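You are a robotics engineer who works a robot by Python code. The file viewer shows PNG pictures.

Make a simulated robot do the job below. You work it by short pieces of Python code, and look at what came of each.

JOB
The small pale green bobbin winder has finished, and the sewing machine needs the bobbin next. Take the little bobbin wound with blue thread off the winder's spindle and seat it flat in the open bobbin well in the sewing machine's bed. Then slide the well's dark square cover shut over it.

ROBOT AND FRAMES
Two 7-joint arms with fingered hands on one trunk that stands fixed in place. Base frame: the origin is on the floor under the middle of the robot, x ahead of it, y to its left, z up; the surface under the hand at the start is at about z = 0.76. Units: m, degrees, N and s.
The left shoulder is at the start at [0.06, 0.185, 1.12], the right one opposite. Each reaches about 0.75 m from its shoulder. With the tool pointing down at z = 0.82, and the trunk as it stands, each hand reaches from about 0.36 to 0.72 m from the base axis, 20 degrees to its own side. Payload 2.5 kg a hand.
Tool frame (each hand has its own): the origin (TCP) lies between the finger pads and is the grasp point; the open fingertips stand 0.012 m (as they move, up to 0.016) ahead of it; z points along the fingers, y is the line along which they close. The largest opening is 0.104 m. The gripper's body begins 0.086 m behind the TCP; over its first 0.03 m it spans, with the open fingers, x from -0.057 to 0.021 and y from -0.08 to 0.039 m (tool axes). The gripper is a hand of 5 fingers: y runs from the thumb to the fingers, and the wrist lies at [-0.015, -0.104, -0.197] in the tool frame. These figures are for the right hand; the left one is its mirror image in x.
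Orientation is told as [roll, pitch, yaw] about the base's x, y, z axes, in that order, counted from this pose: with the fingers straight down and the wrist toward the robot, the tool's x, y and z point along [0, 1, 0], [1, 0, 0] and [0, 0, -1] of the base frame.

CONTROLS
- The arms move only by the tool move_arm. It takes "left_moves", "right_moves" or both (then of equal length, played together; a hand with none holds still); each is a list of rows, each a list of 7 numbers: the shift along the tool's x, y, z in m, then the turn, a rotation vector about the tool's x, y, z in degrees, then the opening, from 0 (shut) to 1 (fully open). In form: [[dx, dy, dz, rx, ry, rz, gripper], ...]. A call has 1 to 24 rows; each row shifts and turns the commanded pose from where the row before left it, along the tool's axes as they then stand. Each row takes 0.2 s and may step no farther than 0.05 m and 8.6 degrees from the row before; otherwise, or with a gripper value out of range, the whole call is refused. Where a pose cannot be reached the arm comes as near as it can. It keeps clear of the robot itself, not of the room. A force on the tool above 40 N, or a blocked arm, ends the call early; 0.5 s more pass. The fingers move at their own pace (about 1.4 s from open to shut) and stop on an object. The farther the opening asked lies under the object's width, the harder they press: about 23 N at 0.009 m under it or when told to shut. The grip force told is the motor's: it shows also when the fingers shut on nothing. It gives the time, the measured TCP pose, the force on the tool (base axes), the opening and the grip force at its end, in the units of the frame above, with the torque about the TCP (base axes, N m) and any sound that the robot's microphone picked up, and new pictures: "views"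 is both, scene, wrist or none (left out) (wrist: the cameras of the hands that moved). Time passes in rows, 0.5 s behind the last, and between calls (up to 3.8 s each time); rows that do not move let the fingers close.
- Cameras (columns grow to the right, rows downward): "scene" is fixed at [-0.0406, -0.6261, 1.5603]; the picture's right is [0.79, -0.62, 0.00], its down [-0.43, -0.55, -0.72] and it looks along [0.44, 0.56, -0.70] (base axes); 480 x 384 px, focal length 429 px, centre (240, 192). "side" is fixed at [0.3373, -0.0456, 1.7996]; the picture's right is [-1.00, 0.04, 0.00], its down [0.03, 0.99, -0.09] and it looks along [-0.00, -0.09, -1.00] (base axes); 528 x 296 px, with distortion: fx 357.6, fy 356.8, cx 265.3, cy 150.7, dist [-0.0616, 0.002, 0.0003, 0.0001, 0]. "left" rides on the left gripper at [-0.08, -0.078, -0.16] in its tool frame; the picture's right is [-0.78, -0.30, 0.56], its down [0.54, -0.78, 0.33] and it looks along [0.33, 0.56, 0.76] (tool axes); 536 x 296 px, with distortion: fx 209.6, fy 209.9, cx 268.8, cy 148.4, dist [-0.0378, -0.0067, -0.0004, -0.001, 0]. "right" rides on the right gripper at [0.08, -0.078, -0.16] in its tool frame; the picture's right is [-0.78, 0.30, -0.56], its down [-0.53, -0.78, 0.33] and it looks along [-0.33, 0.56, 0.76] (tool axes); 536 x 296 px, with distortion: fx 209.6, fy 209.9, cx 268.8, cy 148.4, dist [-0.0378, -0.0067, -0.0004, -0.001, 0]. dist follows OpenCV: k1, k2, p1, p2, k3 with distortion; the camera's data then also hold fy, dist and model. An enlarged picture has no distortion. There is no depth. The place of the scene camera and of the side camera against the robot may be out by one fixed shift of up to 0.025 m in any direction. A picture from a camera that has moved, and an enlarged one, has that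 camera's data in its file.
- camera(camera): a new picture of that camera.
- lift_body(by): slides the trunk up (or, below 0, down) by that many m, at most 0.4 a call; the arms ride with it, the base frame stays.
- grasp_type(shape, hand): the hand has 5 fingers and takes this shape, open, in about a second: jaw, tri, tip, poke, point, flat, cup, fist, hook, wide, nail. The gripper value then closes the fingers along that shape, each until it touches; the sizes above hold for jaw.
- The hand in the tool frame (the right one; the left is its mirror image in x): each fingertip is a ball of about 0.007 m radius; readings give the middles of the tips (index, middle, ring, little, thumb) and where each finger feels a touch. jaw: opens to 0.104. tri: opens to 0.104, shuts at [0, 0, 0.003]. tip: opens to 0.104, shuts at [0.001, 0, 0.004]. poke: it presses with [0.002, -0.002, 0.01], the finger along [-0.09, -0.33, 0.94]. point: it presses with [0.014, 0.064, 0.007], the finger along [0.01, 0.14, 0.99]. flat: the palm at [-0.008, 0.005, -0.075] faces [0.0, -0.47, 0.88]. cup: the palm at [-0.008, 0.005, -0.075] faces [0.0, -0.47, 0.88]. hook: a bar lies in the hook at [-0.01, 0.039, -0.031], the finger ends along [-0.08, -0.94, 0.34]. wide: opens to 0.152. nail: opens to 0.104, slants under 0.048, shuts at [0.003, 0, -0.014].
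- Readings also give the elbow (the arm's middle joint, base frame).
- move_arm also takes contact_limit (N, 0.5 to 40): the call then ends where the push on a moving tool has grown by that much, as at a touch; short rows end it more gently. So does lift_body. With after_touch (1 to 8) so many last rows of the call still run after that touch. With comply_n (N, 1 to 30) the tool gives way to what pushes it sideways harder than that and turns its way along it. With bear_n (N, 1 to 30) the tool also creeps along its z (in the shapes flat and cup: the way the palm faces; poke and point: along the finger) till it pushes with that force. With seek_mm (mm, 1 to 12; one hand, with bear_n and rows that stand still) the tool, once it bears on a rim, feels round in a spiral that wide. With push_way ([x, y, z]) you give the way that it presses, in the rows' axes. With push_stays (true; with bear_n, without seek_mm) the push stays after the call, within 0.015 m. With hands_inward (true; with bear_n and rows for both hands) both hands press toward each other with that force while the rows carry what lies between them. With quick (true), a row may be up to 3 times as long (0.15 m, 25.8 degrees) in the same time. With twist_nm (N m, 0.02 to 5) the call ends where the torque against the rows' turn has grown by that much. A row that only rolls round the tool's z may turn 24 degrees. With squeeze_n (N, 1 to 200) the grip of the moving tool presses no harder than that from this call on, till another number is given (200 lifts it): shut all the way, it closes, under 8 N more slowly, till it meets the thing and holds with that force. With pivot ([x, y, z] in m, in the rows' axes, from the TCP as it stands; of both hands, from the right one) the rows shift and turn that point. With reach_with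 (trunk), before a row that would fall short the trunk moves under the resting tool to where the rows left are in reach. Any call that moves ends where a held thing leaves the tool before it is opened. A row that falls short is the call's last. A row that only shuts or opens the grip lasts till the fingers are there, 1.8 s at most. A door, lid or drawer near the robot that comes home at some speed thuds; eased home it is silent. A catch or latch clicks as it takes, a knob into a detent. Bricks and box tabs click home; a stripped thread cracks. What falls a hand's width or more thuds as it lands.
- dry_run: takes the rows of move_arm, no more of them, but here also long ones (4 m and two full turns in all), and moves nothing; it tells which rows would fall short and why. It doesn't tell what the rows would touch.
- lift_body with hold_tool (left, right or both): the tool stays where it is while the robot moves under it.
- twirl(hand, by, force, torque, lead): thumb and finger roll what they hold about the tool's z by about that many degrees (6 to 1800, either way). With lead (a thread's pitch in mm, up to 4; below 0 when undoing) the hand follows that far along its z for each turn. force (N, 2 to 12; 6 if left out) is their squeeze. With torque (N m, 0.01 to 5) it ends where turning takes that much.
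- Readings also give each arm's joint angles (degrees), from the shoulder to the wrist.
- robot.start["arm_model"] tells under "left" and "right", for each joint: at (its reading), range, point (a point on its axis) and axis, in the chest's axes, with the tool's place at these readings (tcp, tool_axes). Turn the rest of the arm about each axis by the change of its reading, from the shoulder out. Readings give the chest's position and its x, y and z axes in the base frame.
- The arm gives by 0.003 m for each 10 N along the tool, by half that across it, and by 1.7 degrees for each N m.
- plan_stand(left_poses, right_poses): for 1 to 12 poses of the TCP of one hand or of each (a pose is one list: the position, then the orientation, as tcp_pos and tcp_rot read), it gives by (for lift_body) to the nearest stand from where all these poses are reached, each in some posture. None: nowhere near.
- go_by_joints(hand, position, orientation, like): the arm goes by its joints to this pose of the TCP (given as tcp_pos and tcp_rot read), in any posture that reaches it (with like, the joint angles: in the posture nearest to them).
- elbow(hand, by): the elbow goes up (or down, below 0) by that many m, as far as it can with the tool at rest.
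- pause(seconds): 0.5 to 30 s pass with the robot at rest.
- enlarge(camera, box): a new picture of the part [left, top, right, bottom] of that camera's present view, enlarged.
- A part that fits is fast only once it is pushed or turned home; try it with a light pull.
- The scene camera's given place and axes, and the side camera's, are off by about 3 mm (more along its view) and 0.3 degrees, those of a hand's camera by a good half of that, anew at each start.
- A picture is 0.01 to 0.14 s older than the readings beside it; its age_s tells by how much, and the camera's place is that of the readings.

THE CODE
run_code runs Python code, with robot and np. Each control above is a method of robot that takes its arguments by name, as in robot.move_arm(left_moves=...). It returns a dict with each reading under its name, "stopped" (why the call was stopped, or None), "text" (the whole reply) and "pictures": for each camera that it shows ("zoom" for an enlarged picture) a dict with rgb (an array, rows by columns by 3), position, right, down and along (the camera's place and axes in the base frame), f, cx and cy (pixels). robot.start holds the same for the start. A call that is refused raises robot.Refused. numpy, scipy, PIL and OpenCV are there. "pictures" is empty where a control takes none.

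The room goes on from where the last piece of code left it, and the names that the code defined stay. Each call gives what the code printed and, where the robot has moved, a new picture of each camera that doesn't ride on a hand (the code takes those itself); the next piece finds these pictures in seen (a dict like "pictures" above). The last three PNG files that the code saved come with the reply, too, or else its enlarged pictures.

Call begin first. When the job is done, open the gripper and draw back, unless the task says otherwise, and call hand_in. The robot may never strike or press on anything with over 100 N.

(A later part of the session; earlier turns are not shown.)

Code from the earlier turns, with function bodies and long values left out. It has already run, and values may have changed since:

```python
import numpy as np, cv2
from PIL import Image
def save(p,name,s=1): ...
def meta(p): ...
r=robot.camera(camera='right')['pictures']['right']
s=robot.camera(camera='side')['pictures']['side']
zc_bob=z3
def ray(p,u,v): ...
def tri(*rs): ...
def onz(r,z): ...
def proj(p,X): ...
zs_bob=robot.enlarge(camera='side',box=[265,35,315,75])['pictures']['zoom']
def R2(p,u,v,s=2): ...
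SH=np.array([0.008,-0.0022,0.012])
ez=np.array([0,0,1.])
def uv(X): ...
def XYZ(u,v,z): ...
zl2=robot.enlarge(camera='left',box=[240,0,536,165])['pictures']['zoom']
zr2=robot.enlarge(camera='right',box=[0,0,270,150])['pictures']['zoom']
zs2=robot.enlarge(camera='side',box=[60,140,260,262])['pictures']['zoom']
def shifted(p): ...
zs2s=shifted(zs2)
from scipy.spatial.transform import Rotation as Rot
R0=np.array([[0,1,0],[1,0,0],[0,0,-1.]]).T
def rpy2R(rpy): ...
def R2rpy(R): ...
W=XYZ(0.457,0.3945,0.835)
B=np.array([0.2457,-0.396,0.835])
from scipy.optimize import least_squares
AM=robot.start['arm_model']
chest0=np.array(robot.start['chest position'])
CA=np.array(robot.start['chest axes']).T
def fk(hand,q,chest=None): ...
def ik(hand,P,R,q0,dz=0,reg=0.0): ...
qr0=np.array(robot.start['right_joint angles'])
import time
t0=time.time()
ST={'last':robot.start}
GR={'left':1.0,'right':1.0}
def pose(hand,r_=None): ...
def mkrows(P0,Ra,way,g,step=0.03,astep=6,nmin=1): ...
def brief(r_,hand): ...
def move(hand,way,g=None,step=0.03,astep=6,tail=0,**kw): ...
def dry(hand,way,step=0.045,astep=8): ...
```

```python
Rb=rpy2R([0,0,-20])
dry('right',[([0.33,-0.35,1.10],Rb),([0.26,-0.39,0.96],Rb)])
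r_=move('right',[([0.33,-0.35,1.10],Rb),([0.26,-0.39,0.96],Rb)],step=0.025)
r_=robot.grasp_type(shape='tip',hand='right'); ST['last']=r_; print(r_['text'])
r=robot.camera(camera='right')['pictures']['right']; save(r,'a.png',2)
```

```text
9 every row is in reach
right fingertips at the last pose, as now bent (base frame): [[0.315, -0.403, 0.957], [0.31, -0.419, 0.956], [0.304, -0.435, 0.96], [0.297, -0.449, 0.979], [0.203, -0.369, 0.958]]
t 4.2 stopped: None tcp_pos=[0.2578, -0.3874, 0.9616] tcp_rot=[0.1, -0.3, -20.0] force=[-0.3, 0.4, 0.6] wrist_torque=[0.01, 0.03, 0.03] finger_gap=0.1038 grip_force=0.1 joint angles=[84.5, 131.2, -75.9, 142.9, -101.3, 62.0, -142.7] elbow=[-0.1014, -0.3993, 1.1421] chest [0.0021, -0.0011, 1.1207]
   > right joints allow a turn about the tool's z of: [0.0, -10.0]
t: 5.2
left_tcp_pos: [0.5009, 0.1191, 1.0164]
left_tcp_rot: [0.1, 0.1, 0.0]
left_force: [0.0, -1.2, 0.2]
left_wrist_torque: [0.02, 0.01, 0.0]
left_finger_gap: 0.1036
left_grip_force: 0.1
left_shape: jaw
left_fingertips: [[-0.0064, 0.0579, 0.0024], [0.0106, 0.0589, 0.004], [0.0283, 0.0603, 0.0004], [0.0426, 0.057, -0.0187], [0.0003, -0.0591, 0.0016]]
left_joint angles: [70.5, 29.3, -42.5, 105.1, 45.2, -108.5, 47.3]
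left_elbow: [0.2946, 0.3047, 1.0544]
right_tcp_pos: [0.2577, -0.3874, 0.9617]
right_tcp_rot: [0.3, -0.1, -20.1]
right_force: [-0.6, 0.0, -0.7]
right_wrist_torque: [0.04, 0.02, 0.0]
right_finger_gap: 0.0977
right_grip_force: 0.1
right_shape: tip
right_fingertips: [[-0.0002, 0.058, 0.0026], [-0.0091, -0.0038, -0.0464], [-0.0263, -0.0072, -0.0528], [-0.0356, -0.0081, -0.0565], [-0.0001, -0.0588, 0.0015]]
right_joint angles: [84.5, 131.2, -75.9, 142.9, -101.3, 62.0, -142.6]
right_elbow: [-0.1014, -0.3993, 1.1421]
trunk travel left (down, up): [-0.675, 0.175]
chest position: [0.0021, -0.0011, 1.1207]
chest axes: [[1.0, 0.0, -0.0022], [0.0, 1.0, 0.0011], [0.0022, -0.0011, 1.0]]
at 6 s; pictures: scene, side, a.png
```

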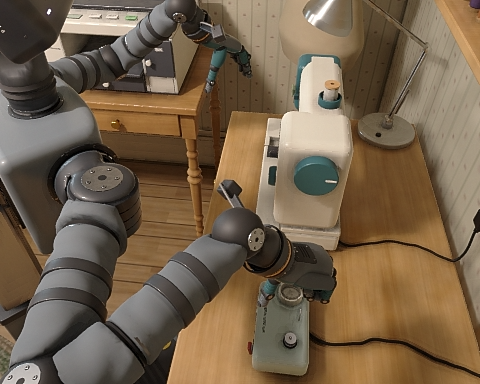

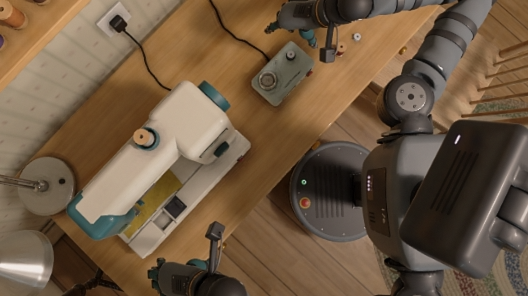

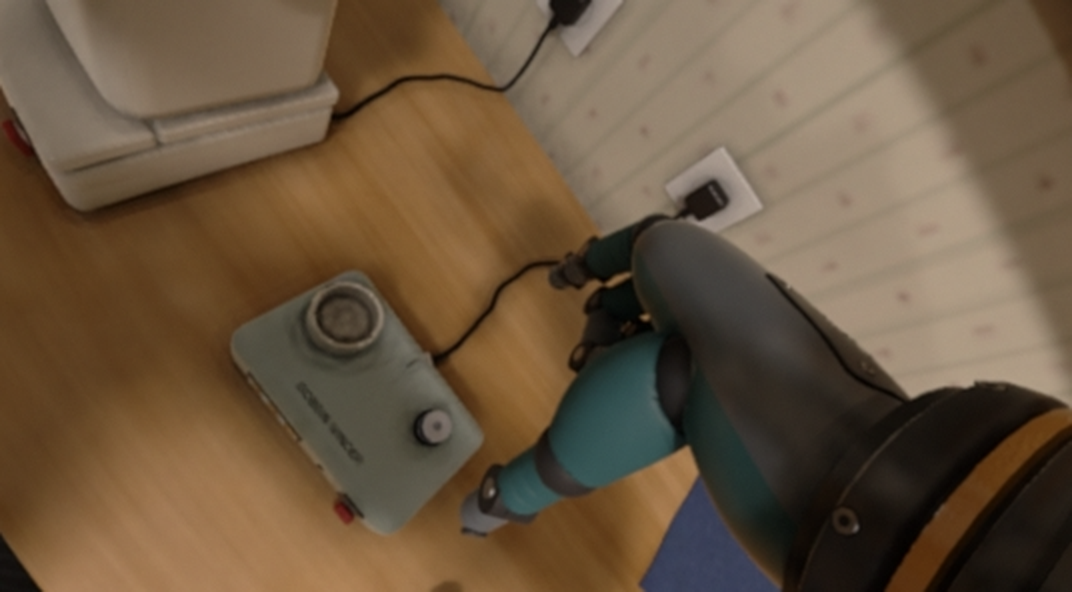

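```python
z=robot.enlarge(camera='side',box=[320,20,380,65])['pictures']['zoom']; save(z,'a.png',1.5)
zr3=robot.enlarge(camera='right',box=[182,190,252,235])['pictures']['zoom']; save(zr3,'b.png',2); print(meta(zr3))
z=robot.enlarge(camera='scene',box=[230,220,360,360])['pictures']['zoom']; save(z,'c.png',2)
```

```text
{'position': array([ 0.2116, -0.2873,  1.1203]), 'right': array([ 0.0119, -0.8325,  0.5538]), 'down': array([-0.9123, -0.2357, -0.3348]), 'along': array([ 0.4093, -0.5013, -0.7623]), 'f': 1335.5, 'cx': 601.5, 'cy': -265.5, 'age_s': 0.039}
at 10 s; pictures: a.png, b.png, c.png
```

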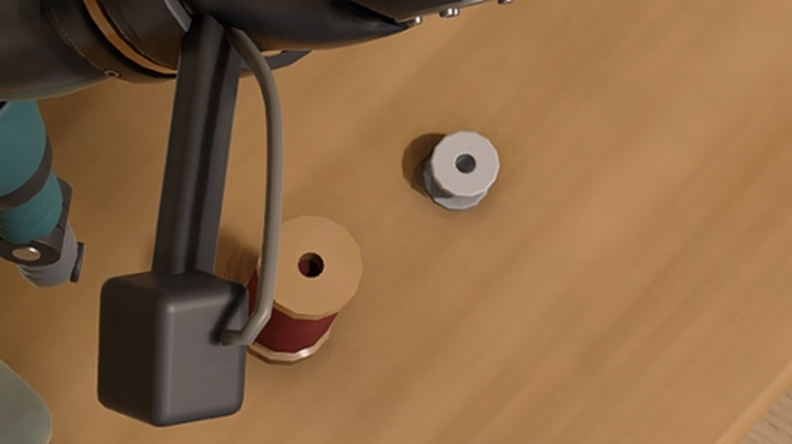

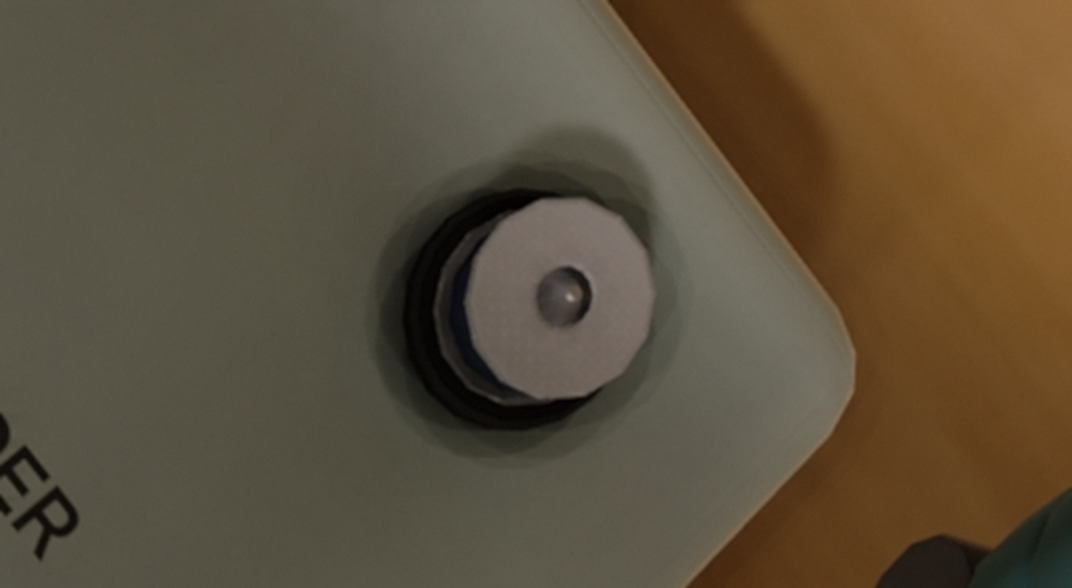

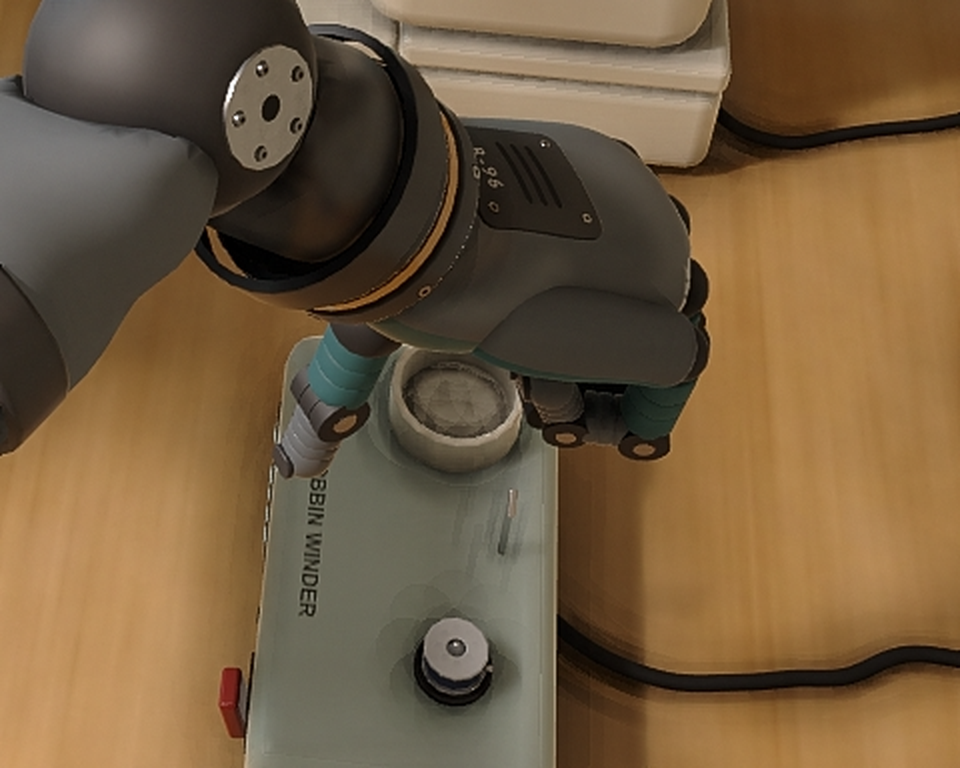

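```python
rb1=R2(zr3,561,299)
print(tri(rb1,R2(shifted(zs_bob),537,286),R2(shifted(zc_bob),494,348)))
print(tri(rb1,R2(shifted(zc_bob),494,348)))
r_=robot.lift_body(by=0.06,hold_tool='right'); ST['last']=r_; brief(r_,'right'); print(r_['left_tcp_pos'])
for g in [0.35,0.2]:
    r_=move('right',[],g=g,tail=2); print(r_['right_fingertips'])
z=robot.enlarge(camera='right',box=[190,110,350,250])['pictures']['zoom']; save(z,'a.png',2)
z=robot.enlarge(camera='scene',box=[230,220,360,360])['pictures']['zoom']; save(z,'c.png',2)
```

```text
(array([ 0.2462, -0.3953,  0.8366]), [0.0017, 0.0026, 0.0015])
(array([ 0.2463, -0.394 ,  0.8345]), [0.0006, 0.0006])
t 13.5 stopped: None tcp_pos=[0.2582, -0.3874, 0.9616] tcp_rot=[0.3, -0.1, -20.1] force=[0.3, -1.1, -0.3] wrist_torque=[-0.01, -0.05, 0.0] finger_gap=0.0977 grip_force=0.0 joint angles=[84.9, 130.4, -94.3, 143.3, -119.1, 52.5, -136.9] elbow=[-0.0983, -0.4035, 1.1917] chest [0.0021, -0.0, 1.1808]
[0.501, 0.1175, 1.0759]
t 15.6 stopped: None tcp_pos=[0.2581, -0.3874, 0.9619] tcp_rot=[0.2, -0.1, -20.1] force=[0.2, -0.1, -0.2] wrist_torque=[-0.02, 0.0, -0.01] finger_gap=0.0355 grip_force=0.0 joint angles=[84.8, 130.5, -94.1, 143.4, -118.9, 52.5, -137.0] elbow=[-0.0989, -0.403, 1.1907] chest [0.0022, -0.0, 1.1808]
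   > right joints allow a turn about the tool's z of: [0.0, -20.0]
[[0.0003, 0.0258, 0.0031], [-0.0093, -0.0031, -0.0477], [-0.0257, -0.0076, -0.0546], [-0.0355, -0.0077, -0.0623], [0.0, -0.0253, 0.0027]]
t 16.9 stopped: None tcp_pos=[0.2581, -0.3874, 0.962] tcp_rot=[0.2, -0.1, -20.1] force=[-0.3, 0.0, -0.4] wrist_torque=[0.03, 0.0, -0.02] finger_gap=0.0216 grip_force=0.1 joint angles=[84.8, 130.5, -94.1, 143.4, -118.9, 52.5, -137.0] elbow=[-0.0995, -0.4011, 1.1937] chest [0.0022, -0.0, 1.1808]
   > right joints allow a turn about the tool's z of: [0.0, -20.0]
[[-0.0001, 0.0175, 0.0043], [-0.0093, -0.0031, -0.0477], [-0.0248, -0.0062, -0.0566], [-0.0355, -0.0077, -0.0623], [-0.0005, -0.018, 0.0029]]
at 17 s; pictures: scene, side, a.png, c.png
```

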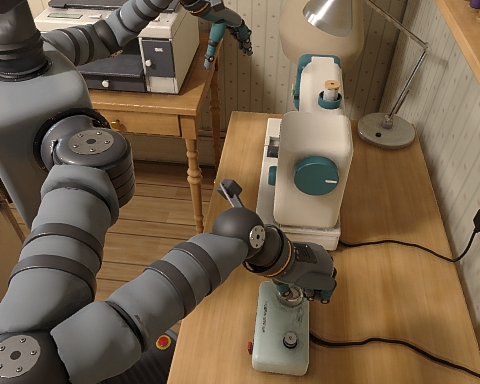

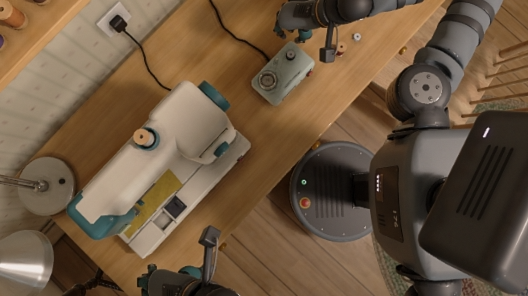

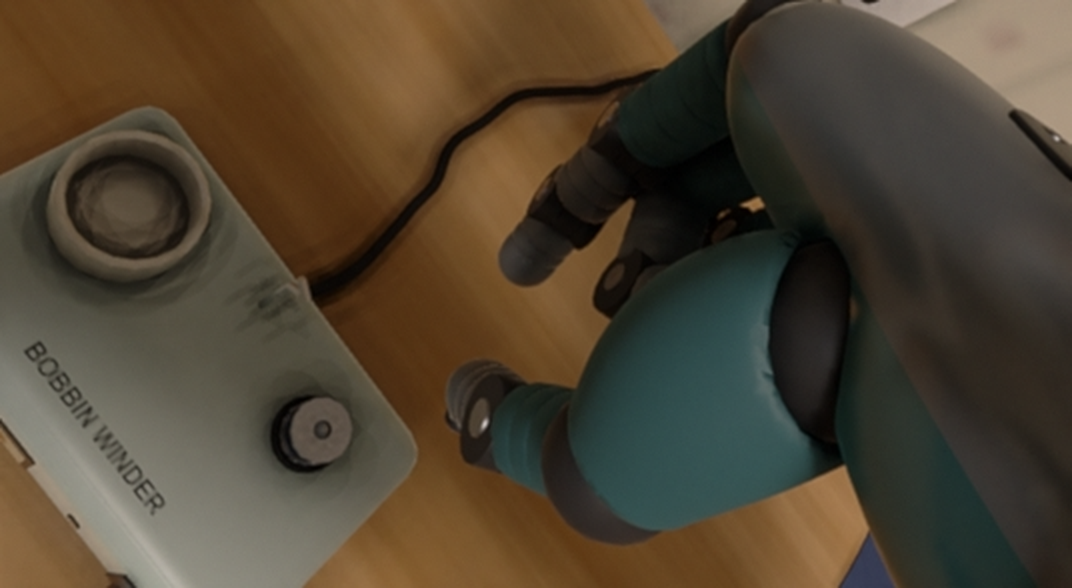

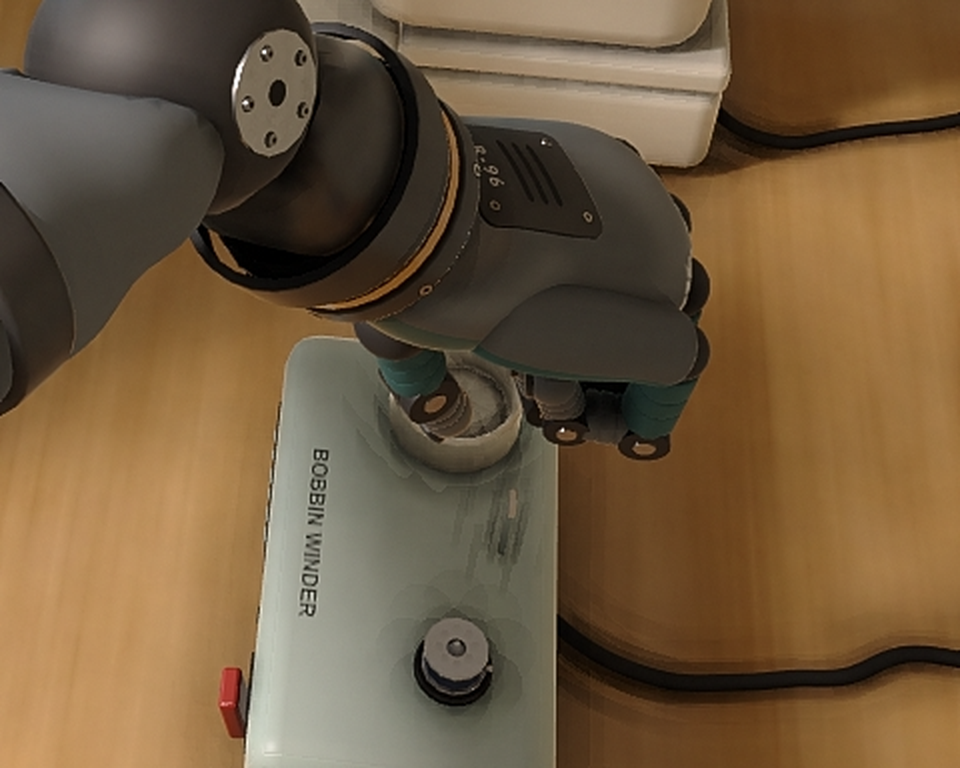

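```python
ims=[]
for shp in ['tip','nail']:
    r_=robot.grasp_type(shape=shp,hand='left'); ST['last']=r_
    r_=move('left',[],g=0.2,tail=3); print(r_['left_fingertips'])
    z=robot.enlarge(camera='scene',box=[190,0,270,64])['pictures']['zoom']; save(z,shp+'.png',2)
    z=robot.enlarge(camera='left',box=[190,110,350,250])['pictures']['zoom']; ims.append(z['rgb'][:,100:436])
Image.fromarray(np.hstack(ims).astype(np.uint8)).resize((1344,588)).save('c.png')
```

```text
t 20.7 stopped: None tcp_pos=[0.4998, 0.1194, 1.0768] tcp_rot=[0.1, 0.1, 0.0] force=[0.2, 0.3, -0.7] wrist_torque=[0.01, 0.04, 0.0] finger_gap=0.0203 grip_force=0.1 joint angles=[70.4, 29.4, -42.3, 105.6, 45.3, -108.8, 47.3] elbow=[0.2908, 0.3052, 1.1131] chest [0.0022, -0.0, 1.1808]
   > left joints allow a turn about the tool's z of: [120.0, -120.0]
[[0.0002, 0.0173, 0.0048], [0.0078, -0.0036, -0.047], [0.0254, -0.0072, -0.0556], [0.0371, -0.0086, -0.0623], [0.0002, -0.0183, 0.0029]]
t 24.3 stopped: None tcp_pos=[0.4998, 0.1195, 1.0767] tcp_rot=[0.1, 0.1, 0.0] force=[0.7, 0.3, 0.1] wrist_torque=[-0.03, -0.04, -0.01] finger_gap=0.0218 grip_force=0.1 joint angles=[70.4, 29.4, -42.3, 105.6, 45.3, -108.8, 47.3] elbow=[0.2908, 0.3052, 1.1131] chest [0.0022, -0.0, 1.1808]
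   > left joints allow a turn about the tool's z of: [120.0, -120.0]
[[-0.0029, 0.0191, -0.014], [0.0094, -0.0034, -0.047], [0.0254, -0.0072, -0.0556], [0.0357, -0.0081, -0.0619], [-0.003, -0.0179, -0.0154]]
at 24 s; pictures: scene, side, tip.png, nail.png, c.png
```

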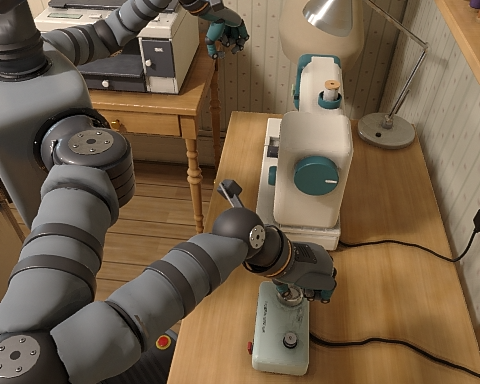

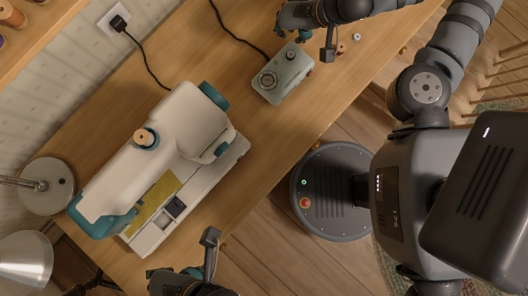

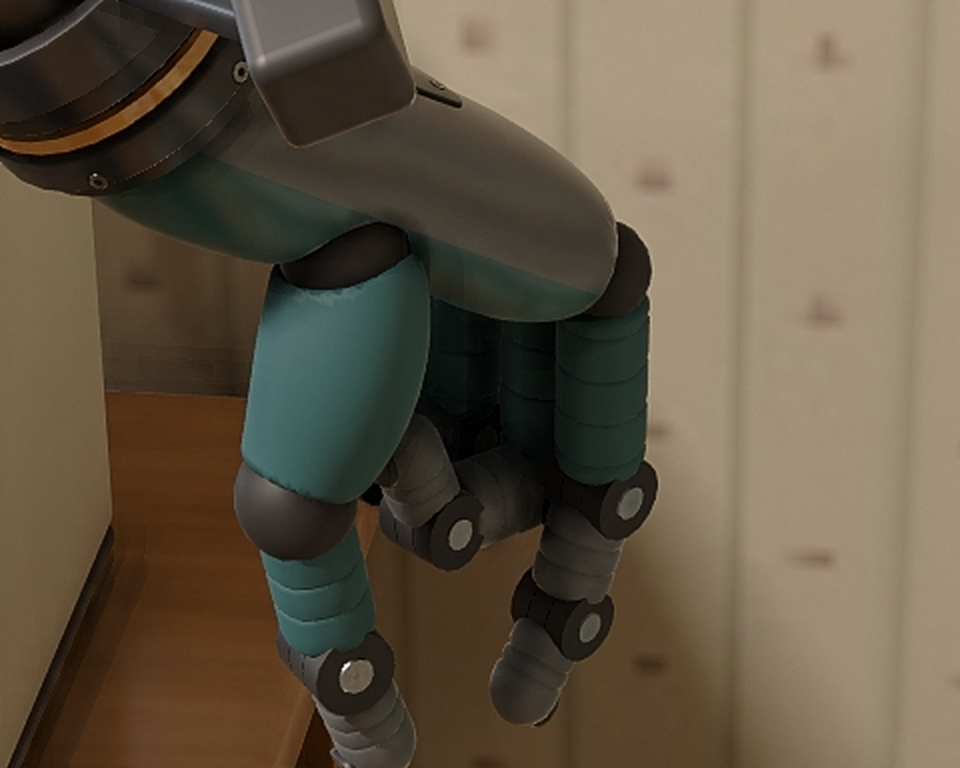

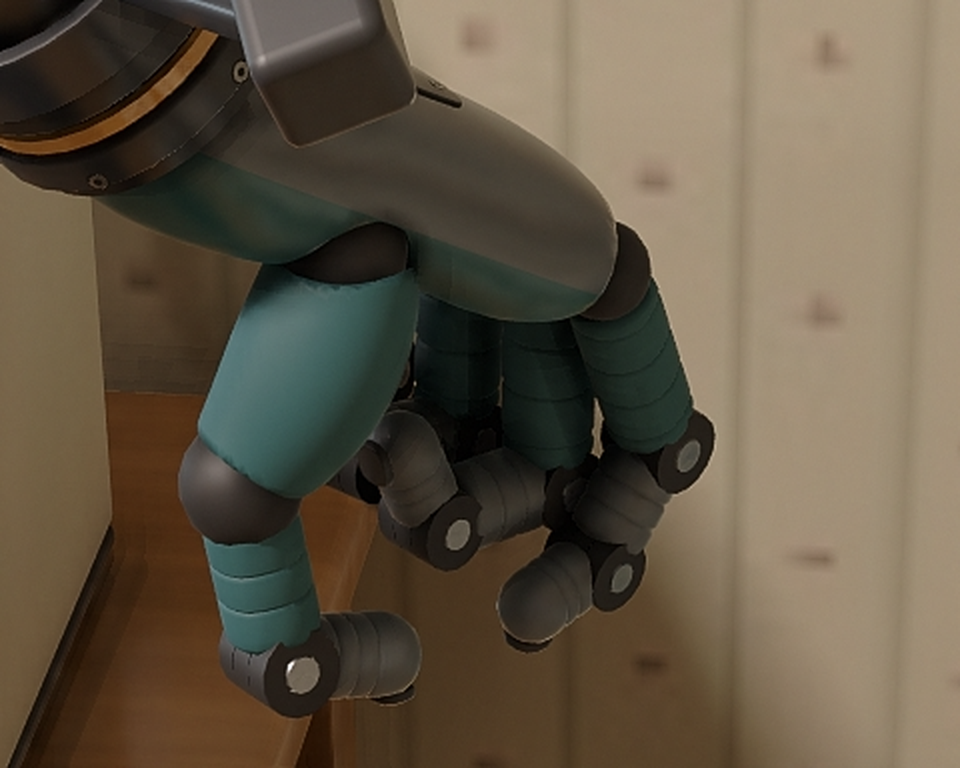

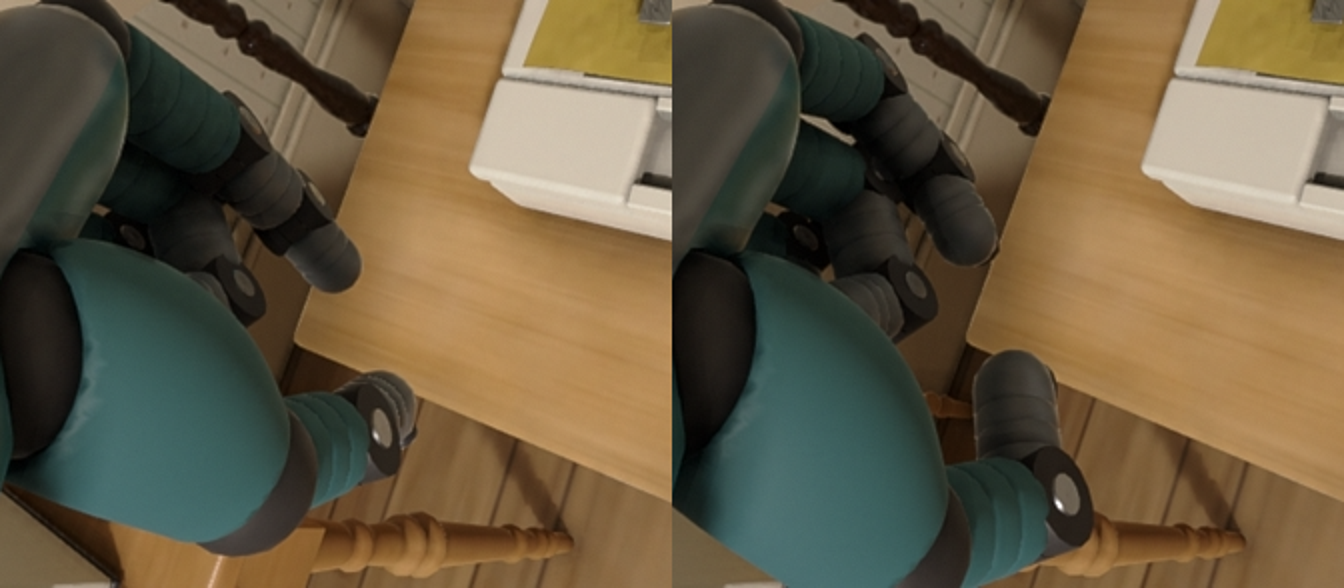

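```python
r_=robot.grasp_type(shape='tip',hand='left'); ST['last']=r_; GR['left']=1.0
qn=np.array(r_['right_joint angles'])
for yaw in [0,-10,-20,-35,-50]:
    for zz in [0.836,0.90]:
        q,e=ik('right',np.array([0.246,-0.395,zz]),rpy2R([0,0,yaw]),qn,0.06); print(yaw,zz,round(e,1),np.round(q))
r_=move('right',[([0.28,-0.36,0.90],rpy2R([0,0,-15]))],g=0.33,step=0.015,tail=2)
r=robot.camera(camera='right')['pictures']['right']; save(r,'a.png',2)
def zoom_at(cam,X,half=30,name=None,s=2):
    p=robot.camera(camera=cam)['pictures'][cam]
    X=np.array(X)+(SH if cam in('side','scene') else 0)
    c=proj(p,X); H,Wd=p['rgb'].shape[:2]; hw=half*Wd/H
    cx=min(max(c[0],hw),Wd-hw); cy=min(max(c[1],half),H-half)
    z=robot.enlarge(camera=cam,box=[int(round(cx-hw)),int(round(cy-half)),int(round(cx+hw)),int(round(cy+half))])['pictures']['zoom']
    if cam in('side','scene'): z=shifted(z)
    if name: save(z,name,s)
    return z
B=np.array([0.2462,-0.3945,0.8355])
zr4=zoom_at('right',B,25,'b.png'); print(proj(zr4,B)*2)
```

```text
0 0.836 0.0 [  69.  117. -116.  124. -146.   14. -135.]
0 0.9 0.0 [  53.  125.  -94.  131. -118.   14. -154.]
-10 0.836 0.0 [  84.  121. -126.  128. -150.   26. -129.]
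-10 0.9 0.0 [  71.  127. -104.  135. -130.   29. -140.]
-20 0.836 0.0 [  96.  125. -133.  131. -155.   38. -122.]
-20 0.9 0.0 [  85.  129. -112.  139. -137.   42. -131.]
-35 0.836 0.0 [ 107.  127. -141.  135. -162.   55. -109.]
-35 0.9 4.8 [  72.  122. -105.  142. -150.   50.  -98.]
-50 0.836 9.0 [ 112.  121. -145.  137. -162.   69.  -93.]
-50 0.9 13.4 [  37.  114.  -78.  142. -153.   58.  -67.]
t 27.1 stopped: None tcp_pos=[0.2793, -0.3612, 0.9014] tcp_rot=[-0.1, 0.1, -15.1] force=[-0.1, 0.7, -0.3] wrist_torque=[0.02, -0.01, 0.03] finger_gap=0.036 grip_force=0.1 joint angles=[86.5, 119.2, -112.3, 141.2, -140.7, 47.5, -124.1] elbow=[-0.056, -0.4322, 1.1774] chest [0.0027, -0.001, 1.1788]
   > right joints allow a turn about the tool's z of: [10.0, -20.0]
[534.6578 290.3043]
at 27 s; pictures: scene, side, a.png, b.png
```

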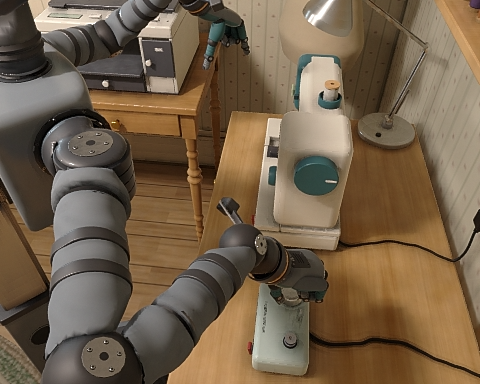

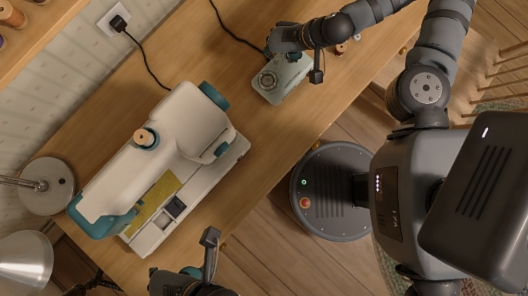

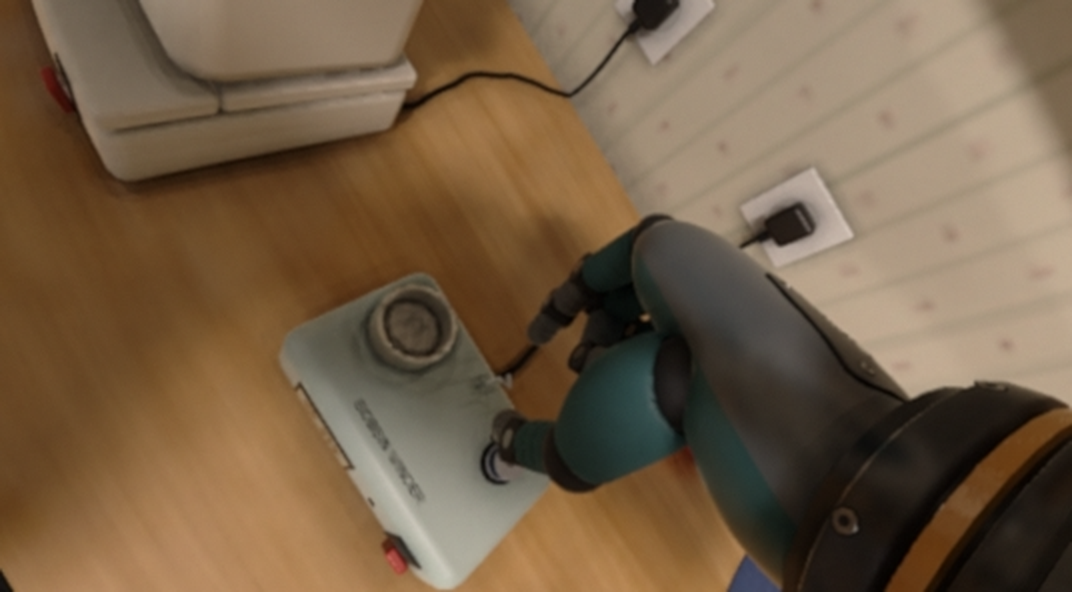

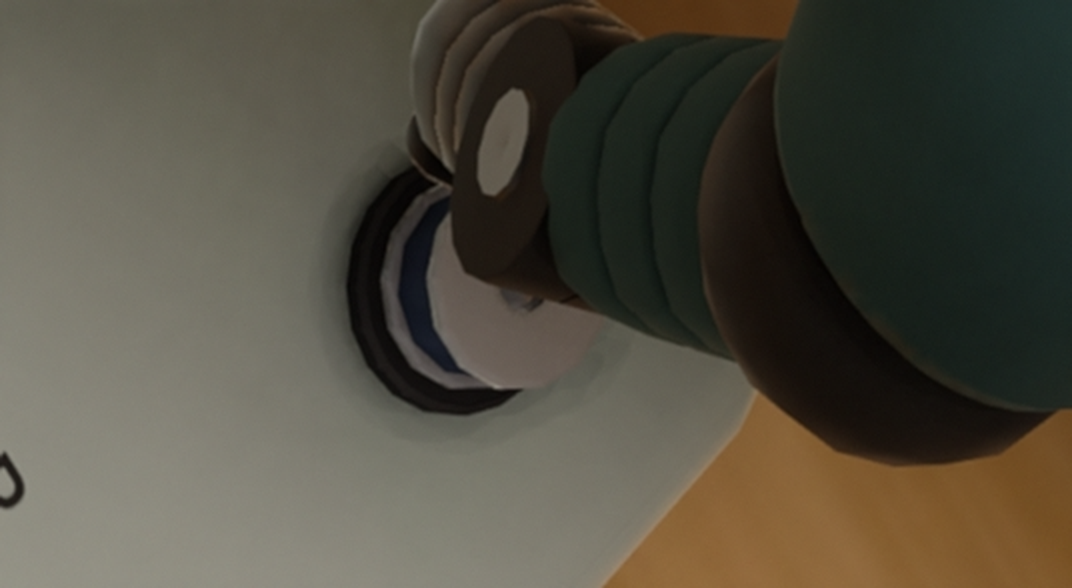

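```python
r_=move('right',[([0.285,-0.425,0.89],rpy2R([0,0,-12]))],step=0.015,tail=2)
zr5=zoom_at('right',B,25,'a.png'); print(proj(zr5,B)*2)
r_=move('right',[([0.235,-0.405,0.885],rpy2R([0,0,-12]))],step=0.015,tail=2)
zr6=zoom_at('right',B,25,'b.png'); print(proj(zr6,B)*2)
r_=move('right',[([0.246,-0.394,0.865],rpy2R([0,0,-12]))],step=0.01,tail=2)
zr7=zoom_at('right',B,25,'c.png'); print(proj(zr7,B)*2)
```

```text
t 28.5 stopped: None tcp_pos=[0.2841, -0.4248, 0.8888] tcp_rot=[0.0, 0.0, -11.9] force=[-0.7, -0.2, -0.2] wrist_torque=[0.03, 0.01, 0.01] finger_gap=0.036 grip_force=0.1 joint angles=[80.1, 119.4, -107.8, 125.6, -124.7, 32.5, -144.4] elbow=[-0.0527, -0.4297, 1.1959] chest [0.0034, -0.0025, 1.1805]
   > right joints allow a turn about the tool's z of: [340.0, -10.0]
[545.6832 288.5144]
t 29.9 stopped: None tcp_pos=[0.2367, -0.4056, 0.8836] tcp_rot=[-0.1, -0.1, -12.0] force=[-0.5, 1.1, -0.1] wrist_torque=[0.03, -0.04, 0.04] finger_gap=0.036 grip_force=0.0 joint angles=[80.6, 129.5, -114.1, 133.3, -131.5, 29.8, -144.4] elbow=[-0.0985, -0.4059, 1.2025] chest [0.0018, -0.0024, 1.1842]
   > right joints allow a turn about the tool's z of: [350.0, -10.0]
[540.3013 288.1767]
t 31.0 stopped: None tcp_pos=[0.2461, -0.393, 0.8654] tcp_rot=[-0.1, 0.0, -12.0] force=[0.4, 0.5, 0.3] wrist_torque=[0.0, 0.02, 0.01] finger_gap=0.036 grip_force=0.2 joint angles=[87.2, 126.5, -122.2, 133.1, -140.6, 32.6, -137.9] elbow=[-0.0839, -0.4154, 1.1804] chest [0.0017, -0.0023, 1.1842]
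   > right joints allow a turn about the tool's z of: [340.0, -20.0]
[536.545  287.6767]
at 31 s; pictures: scene, side, a.png, b.png, c.png
```

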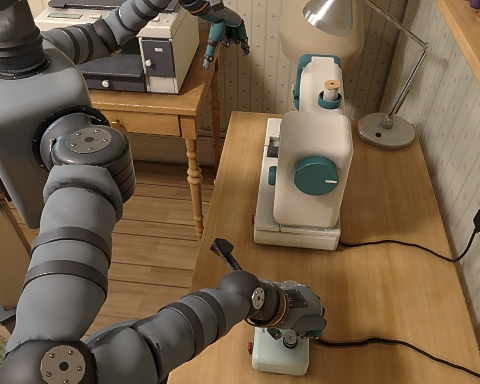

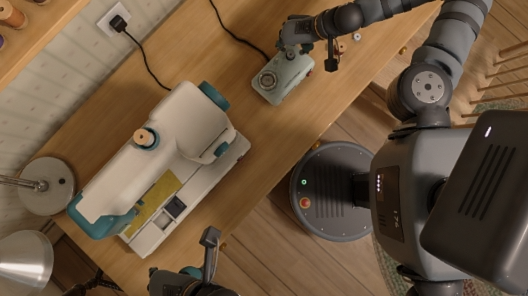

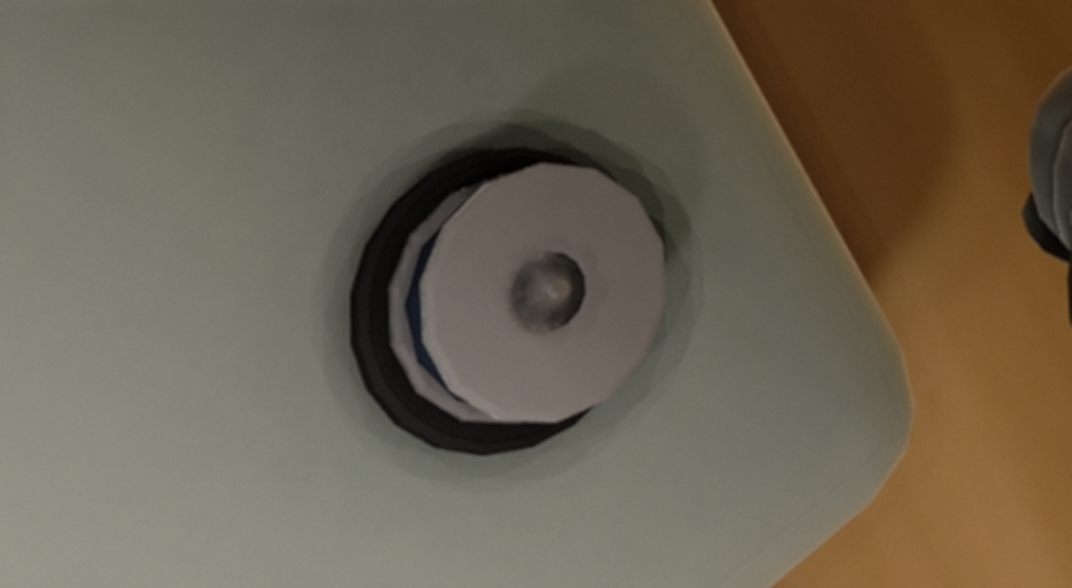

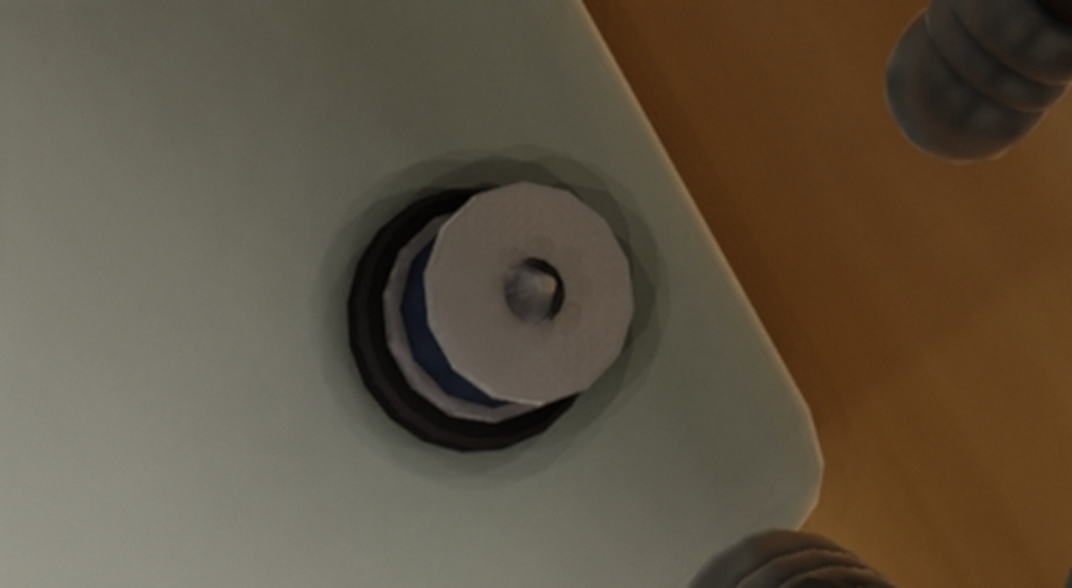

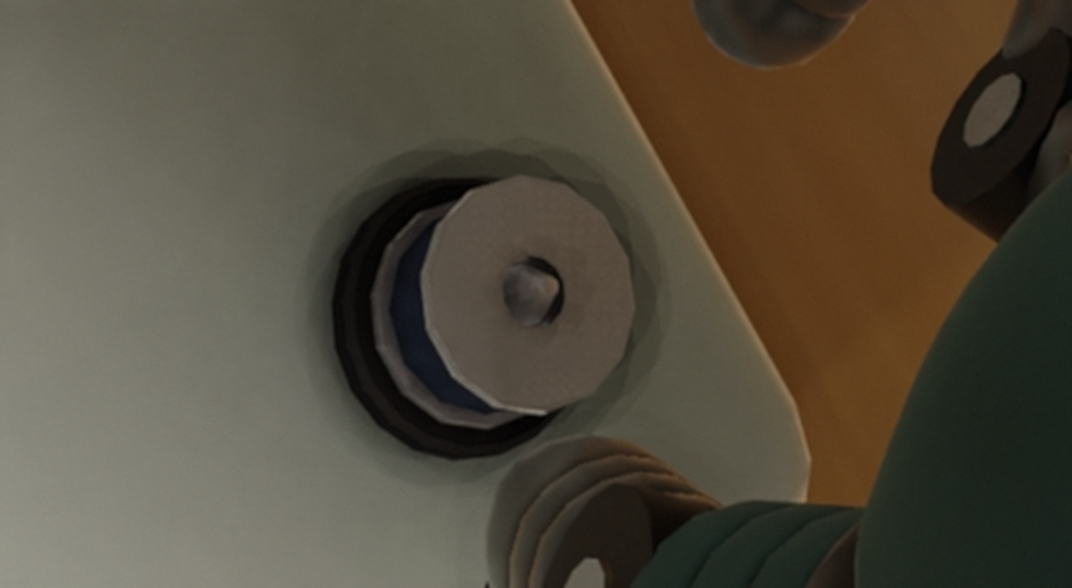

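```python
rs=[R2(zr3,560,298),R2(zr5,544,293),R2(zr6,529,293),R2(zr7,529,294)]
print(tri(*rs)); print(tri(*rs[1:])); print(tri(*rs,R2(shifted(zc_bob),494,348)))
from PIL import ImageDraw
def overlay(p,name,s=2,balls=(),curves=()):
    im=Image.fromarray(np.asarray(p['rgb']).astype(np.uint8)); im=im.resize((int(im.width*s),int(im.height*s)),Image.LANCZOS); d=ImageDraw.Draw(im)
    cs=[]
    for X,rad in balls:
        n=np.array(X)-p['position']; n/=np.linalg.norm(n); a=np.cross(n,[0.3,0.5,0.8]); a/=np.linalg.norm(a); b=np.cross(n,a)
        cs.append(([X+rad*(np.cos(t)*a+np.sin(t)*b) for t in np.linspace(0,2*np.pi,40)],'red'))
    for c,col in cs+list(curves):
        d.line([tuple((proj(p,X)+0.5)*s-0.5) for X in c],fill=col,width=1)
    im.save(name)
def circ(C,rad): return [np.array(C)+rad*np.array([np.cos(t),np.sin(t),0]) for t in np.linspace(0,2*np.pi,40)]
def tips(hand,r_=None):
    r_=r_ or ST['last']; P,R=pose(hand,r_); return [P+R@np.array(t) for t in r_[hand+'_fingertips']]
B=tri(*rs)[0]
T=tips('right'); print(ST['last']['right_fingertips'])
z=zoom_at('right',(T[0]+T[4])/2,42)
overlay(z,'a.png',2,[(T[0],0.007),(T[4],0.007)],[(circ(B,0.01025),'yellow'),(circ(B-0.0115*ez,0.01025),'cyan')])
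z=zoom_at('scene',B+0.01*ez,28)
overlay(z,'b.png',2,[(T[0],0.007),(T[4],0.007)],[(circ(B,0.01025),'yellow'),(circ(B-0.0115*ez,0.01025),'cyan')])
```

```text
(array([ 0.2467, -0.3953,  0.8319]), [0.0006, 0.0005, 0.0004, 0.0003])
(array([ 0.2462, -0.3948,  0.8333]), [0.0003, 0.0004, 0.0001])
(array([ 0.246 , -0.3942,  0.8345]), [0.0009, 0.0005, 0.0004, 0.0003, 0.0004])
[[-0.0005, 0.0243, 0.0038], [-0.0093, -0.0031, -0.0477], [-0.0248, -0.0062, -0.0566], [-0.0373, -0.0085, -0.0622], [-0.0003, -0.0246, 0.0028]]
at 31 s; pictures: a.png, b.png
```

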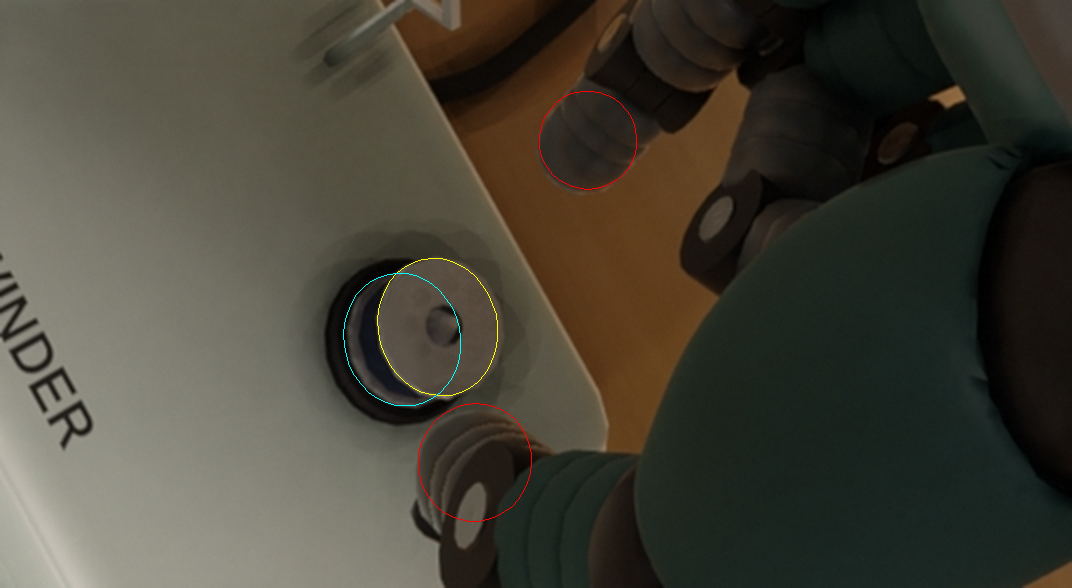

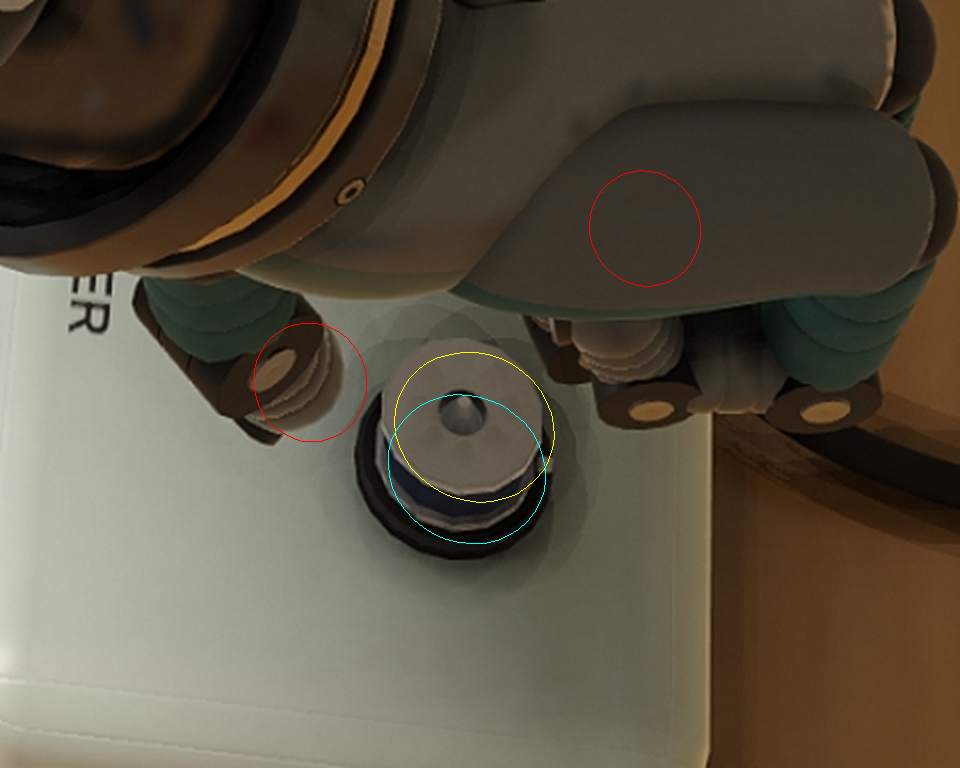

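```python
Rb=rpy2R([0,0,-12])
r_=move('right',[([0.2465,-0.395,0.852],Rb)],g=0.02,step=0.005,tail=6); print(r_['right_fingertips'])
def rel(hand,d,g=None,n=1,tail=0,quiet=False,**kw):
    if g is None: g=GR[hand]
    GR[hand]=g
    P,R=pose(hand); dd=R.T@np.array(d,float)/n
    r_=robot.move_arm(**{hand+'_moves':[[float(dd[0]),float(dd[1]),float(dd[2]),0,0,0,g]]*n+[[0,0,0,0,0,0,g]]*tail},**kw); ST['last']=r_
    if not quiet: brief(r_,hand)
    return r_
def touchinfo(r_,hand): return {k:v for k,v in r_.items() if k.startswith(hand) and ('touch' in k or 'feel' in k)}
for i in range(16):
    r_=rel('right',[0,0,-0.001],tail=2,quiet=True,contact_limit=3)
    T=tips('right'); print(r_['right_tcp_pos'],r_['right_force'],round(T[0][2]-.007,4),round(T[4][2]-.007,4),touchinfo(r_,'right'),r_['stopped'])
    if r_['stopped'] or touchinfo(r_,'right') or r_['right_force'][2]>1.5: break
print(r_['text'])
z=zoom_at('right',B,30); overlay(z,'a.png',2,[(T[0],0.007),(T[4],0.007)],[(circ(B,0.01025),'yellow')])
```

```text
t 33.3 stopped: None tcp_pos=[0.247, -0.3958, 0.8531] tcp_rot=[0.0, 0.1, -12.0] force=[0.4, -0.5, 0.4] wrist_torque=[0.04, -0.02, -0.03] finger_gap=0.0028 grip_force=0.1 joint angles=[89.1, 125.3, -125.9, 130.8, -143.3, 31.2, -136.6] elbow=[-0.0813, -0.4168, 1.1774] chest [0.0017, -0.0023, 1.1842]
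   > right joints allow a turn about the tool's z of: [40.0, -10.0]
[[0.0011, 0.0041, 0.0029], [-0.0091, -0.0031, -0.0505], [-0.0263, -0.0074, -0.0583], [-0.0363, -0.0073, -0.0639], [0.0003, -0.0061, 0.0019]]
[0.2447, -0.3958, 0.852] [0.6, 0.7, 0.2] 0.8405 0.8419 {} None
[0.2464, -0.3976, 0.8499] [0.5, -0.2, -0.8] 0.8384 0.8398 {} None
[0.2463, -0.3976, 0.85] [-0.2, 0.0, -0.2] 0.8385 0.8399 {} None
[0.2465, -0.3969, 0.8477] [-0.2, 0.2, 0.5] 0.8362 0.8376 {} None
[0.2461, -0.395, 0.8466] [0.5, 0.1, 0.7] 0.8351 0.8365 {} None
[0.2453, -0.3954, 0.8454] [0.7, 0.1, 0.6] 0.8339 0.8353 {} None
[0.246, -0.3954, 0.8439] [-0.7, 1.1, 0.4] 0.8324 0.8338 {} None
[0.2461, -0.3963, 0.8433] [-0.4, -0.8, 0.8] 0.8318 0.8332 {'right_touch': [[0.0036, 0.0101, 0.0119], None, None, None, None]} None
t: 39.7
left_tcp_pos: [0.5008, 0.1189, 1.0769]
left_tcp_rot: [0.1, 0.1, 0.0]
left_force: [-0.7, 0.1, -0.1]
left_mean force: [0.06, -0.13, 0.12]
left_wrist_torque: [0.03, -0.05, 0.01]
left_finger_gap: 0.1015
left_grip_force: 0.1
left_shape: tip
left_fingertips: [[-0.0002, 0.0565, 0.0028], [0.0094, -0.0034, -0.047], [0.0254, -0.0072, -0.0556], [0.0357, -0.0081, -0.0619], [0.0001, -0.0594, 0.0022]]
left_joint angles: [69.9, 29.6, -42.4, 105.8, 45.1, -108.4, 47.4]
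left_elbow: [0.2944, 0.3088, 1.1168]
right_tcp_pos: [0.2461, -0.3963, 0.8433]
right_tcp_rot: [0.0, 0.1, -12.0]
right_force: [-0.4, -0.8, 0.8]
right_mean force: [0.06, 0.08, -0.09]
right_wrist_torque: [0.01, 0.04, 0.02]
right_finger_gap: 0.0034
right_grip_force: 0.0
right_shape: tip
right_fingertips: [[0.001, 0.008, 0.0045], [-0.0093, -0.004, -0.0473], [-0.0254, -0.0073, -0.0549], [-0.0377, -0.0078, -0.0621], [-0.0002, -0.0091, 0.0031]]
right_touch: [[0.0036, 0.0101, 0.0119], -, -, -, -]
right_joint angles: [90.9, 124.7, -129.0, 129.7, -145.8, 30.6, -135.2]
right_elbow: [-0.0795, -0.4128, 1.1694]
right joints allow a turn about the tool's z of: [30.0, -20.0]
trunk travel left (down, up): [-0.74, 0.11]
chest position: [0.0017, -0.0023, 1.1842]
chest axes: [[1.0, 0.0, -0.0023], [0.0, 1.0, 0.0012], [0.0023, -0.0012, 1.0]]
at 40 s; pictures: scene, side, a.png
```

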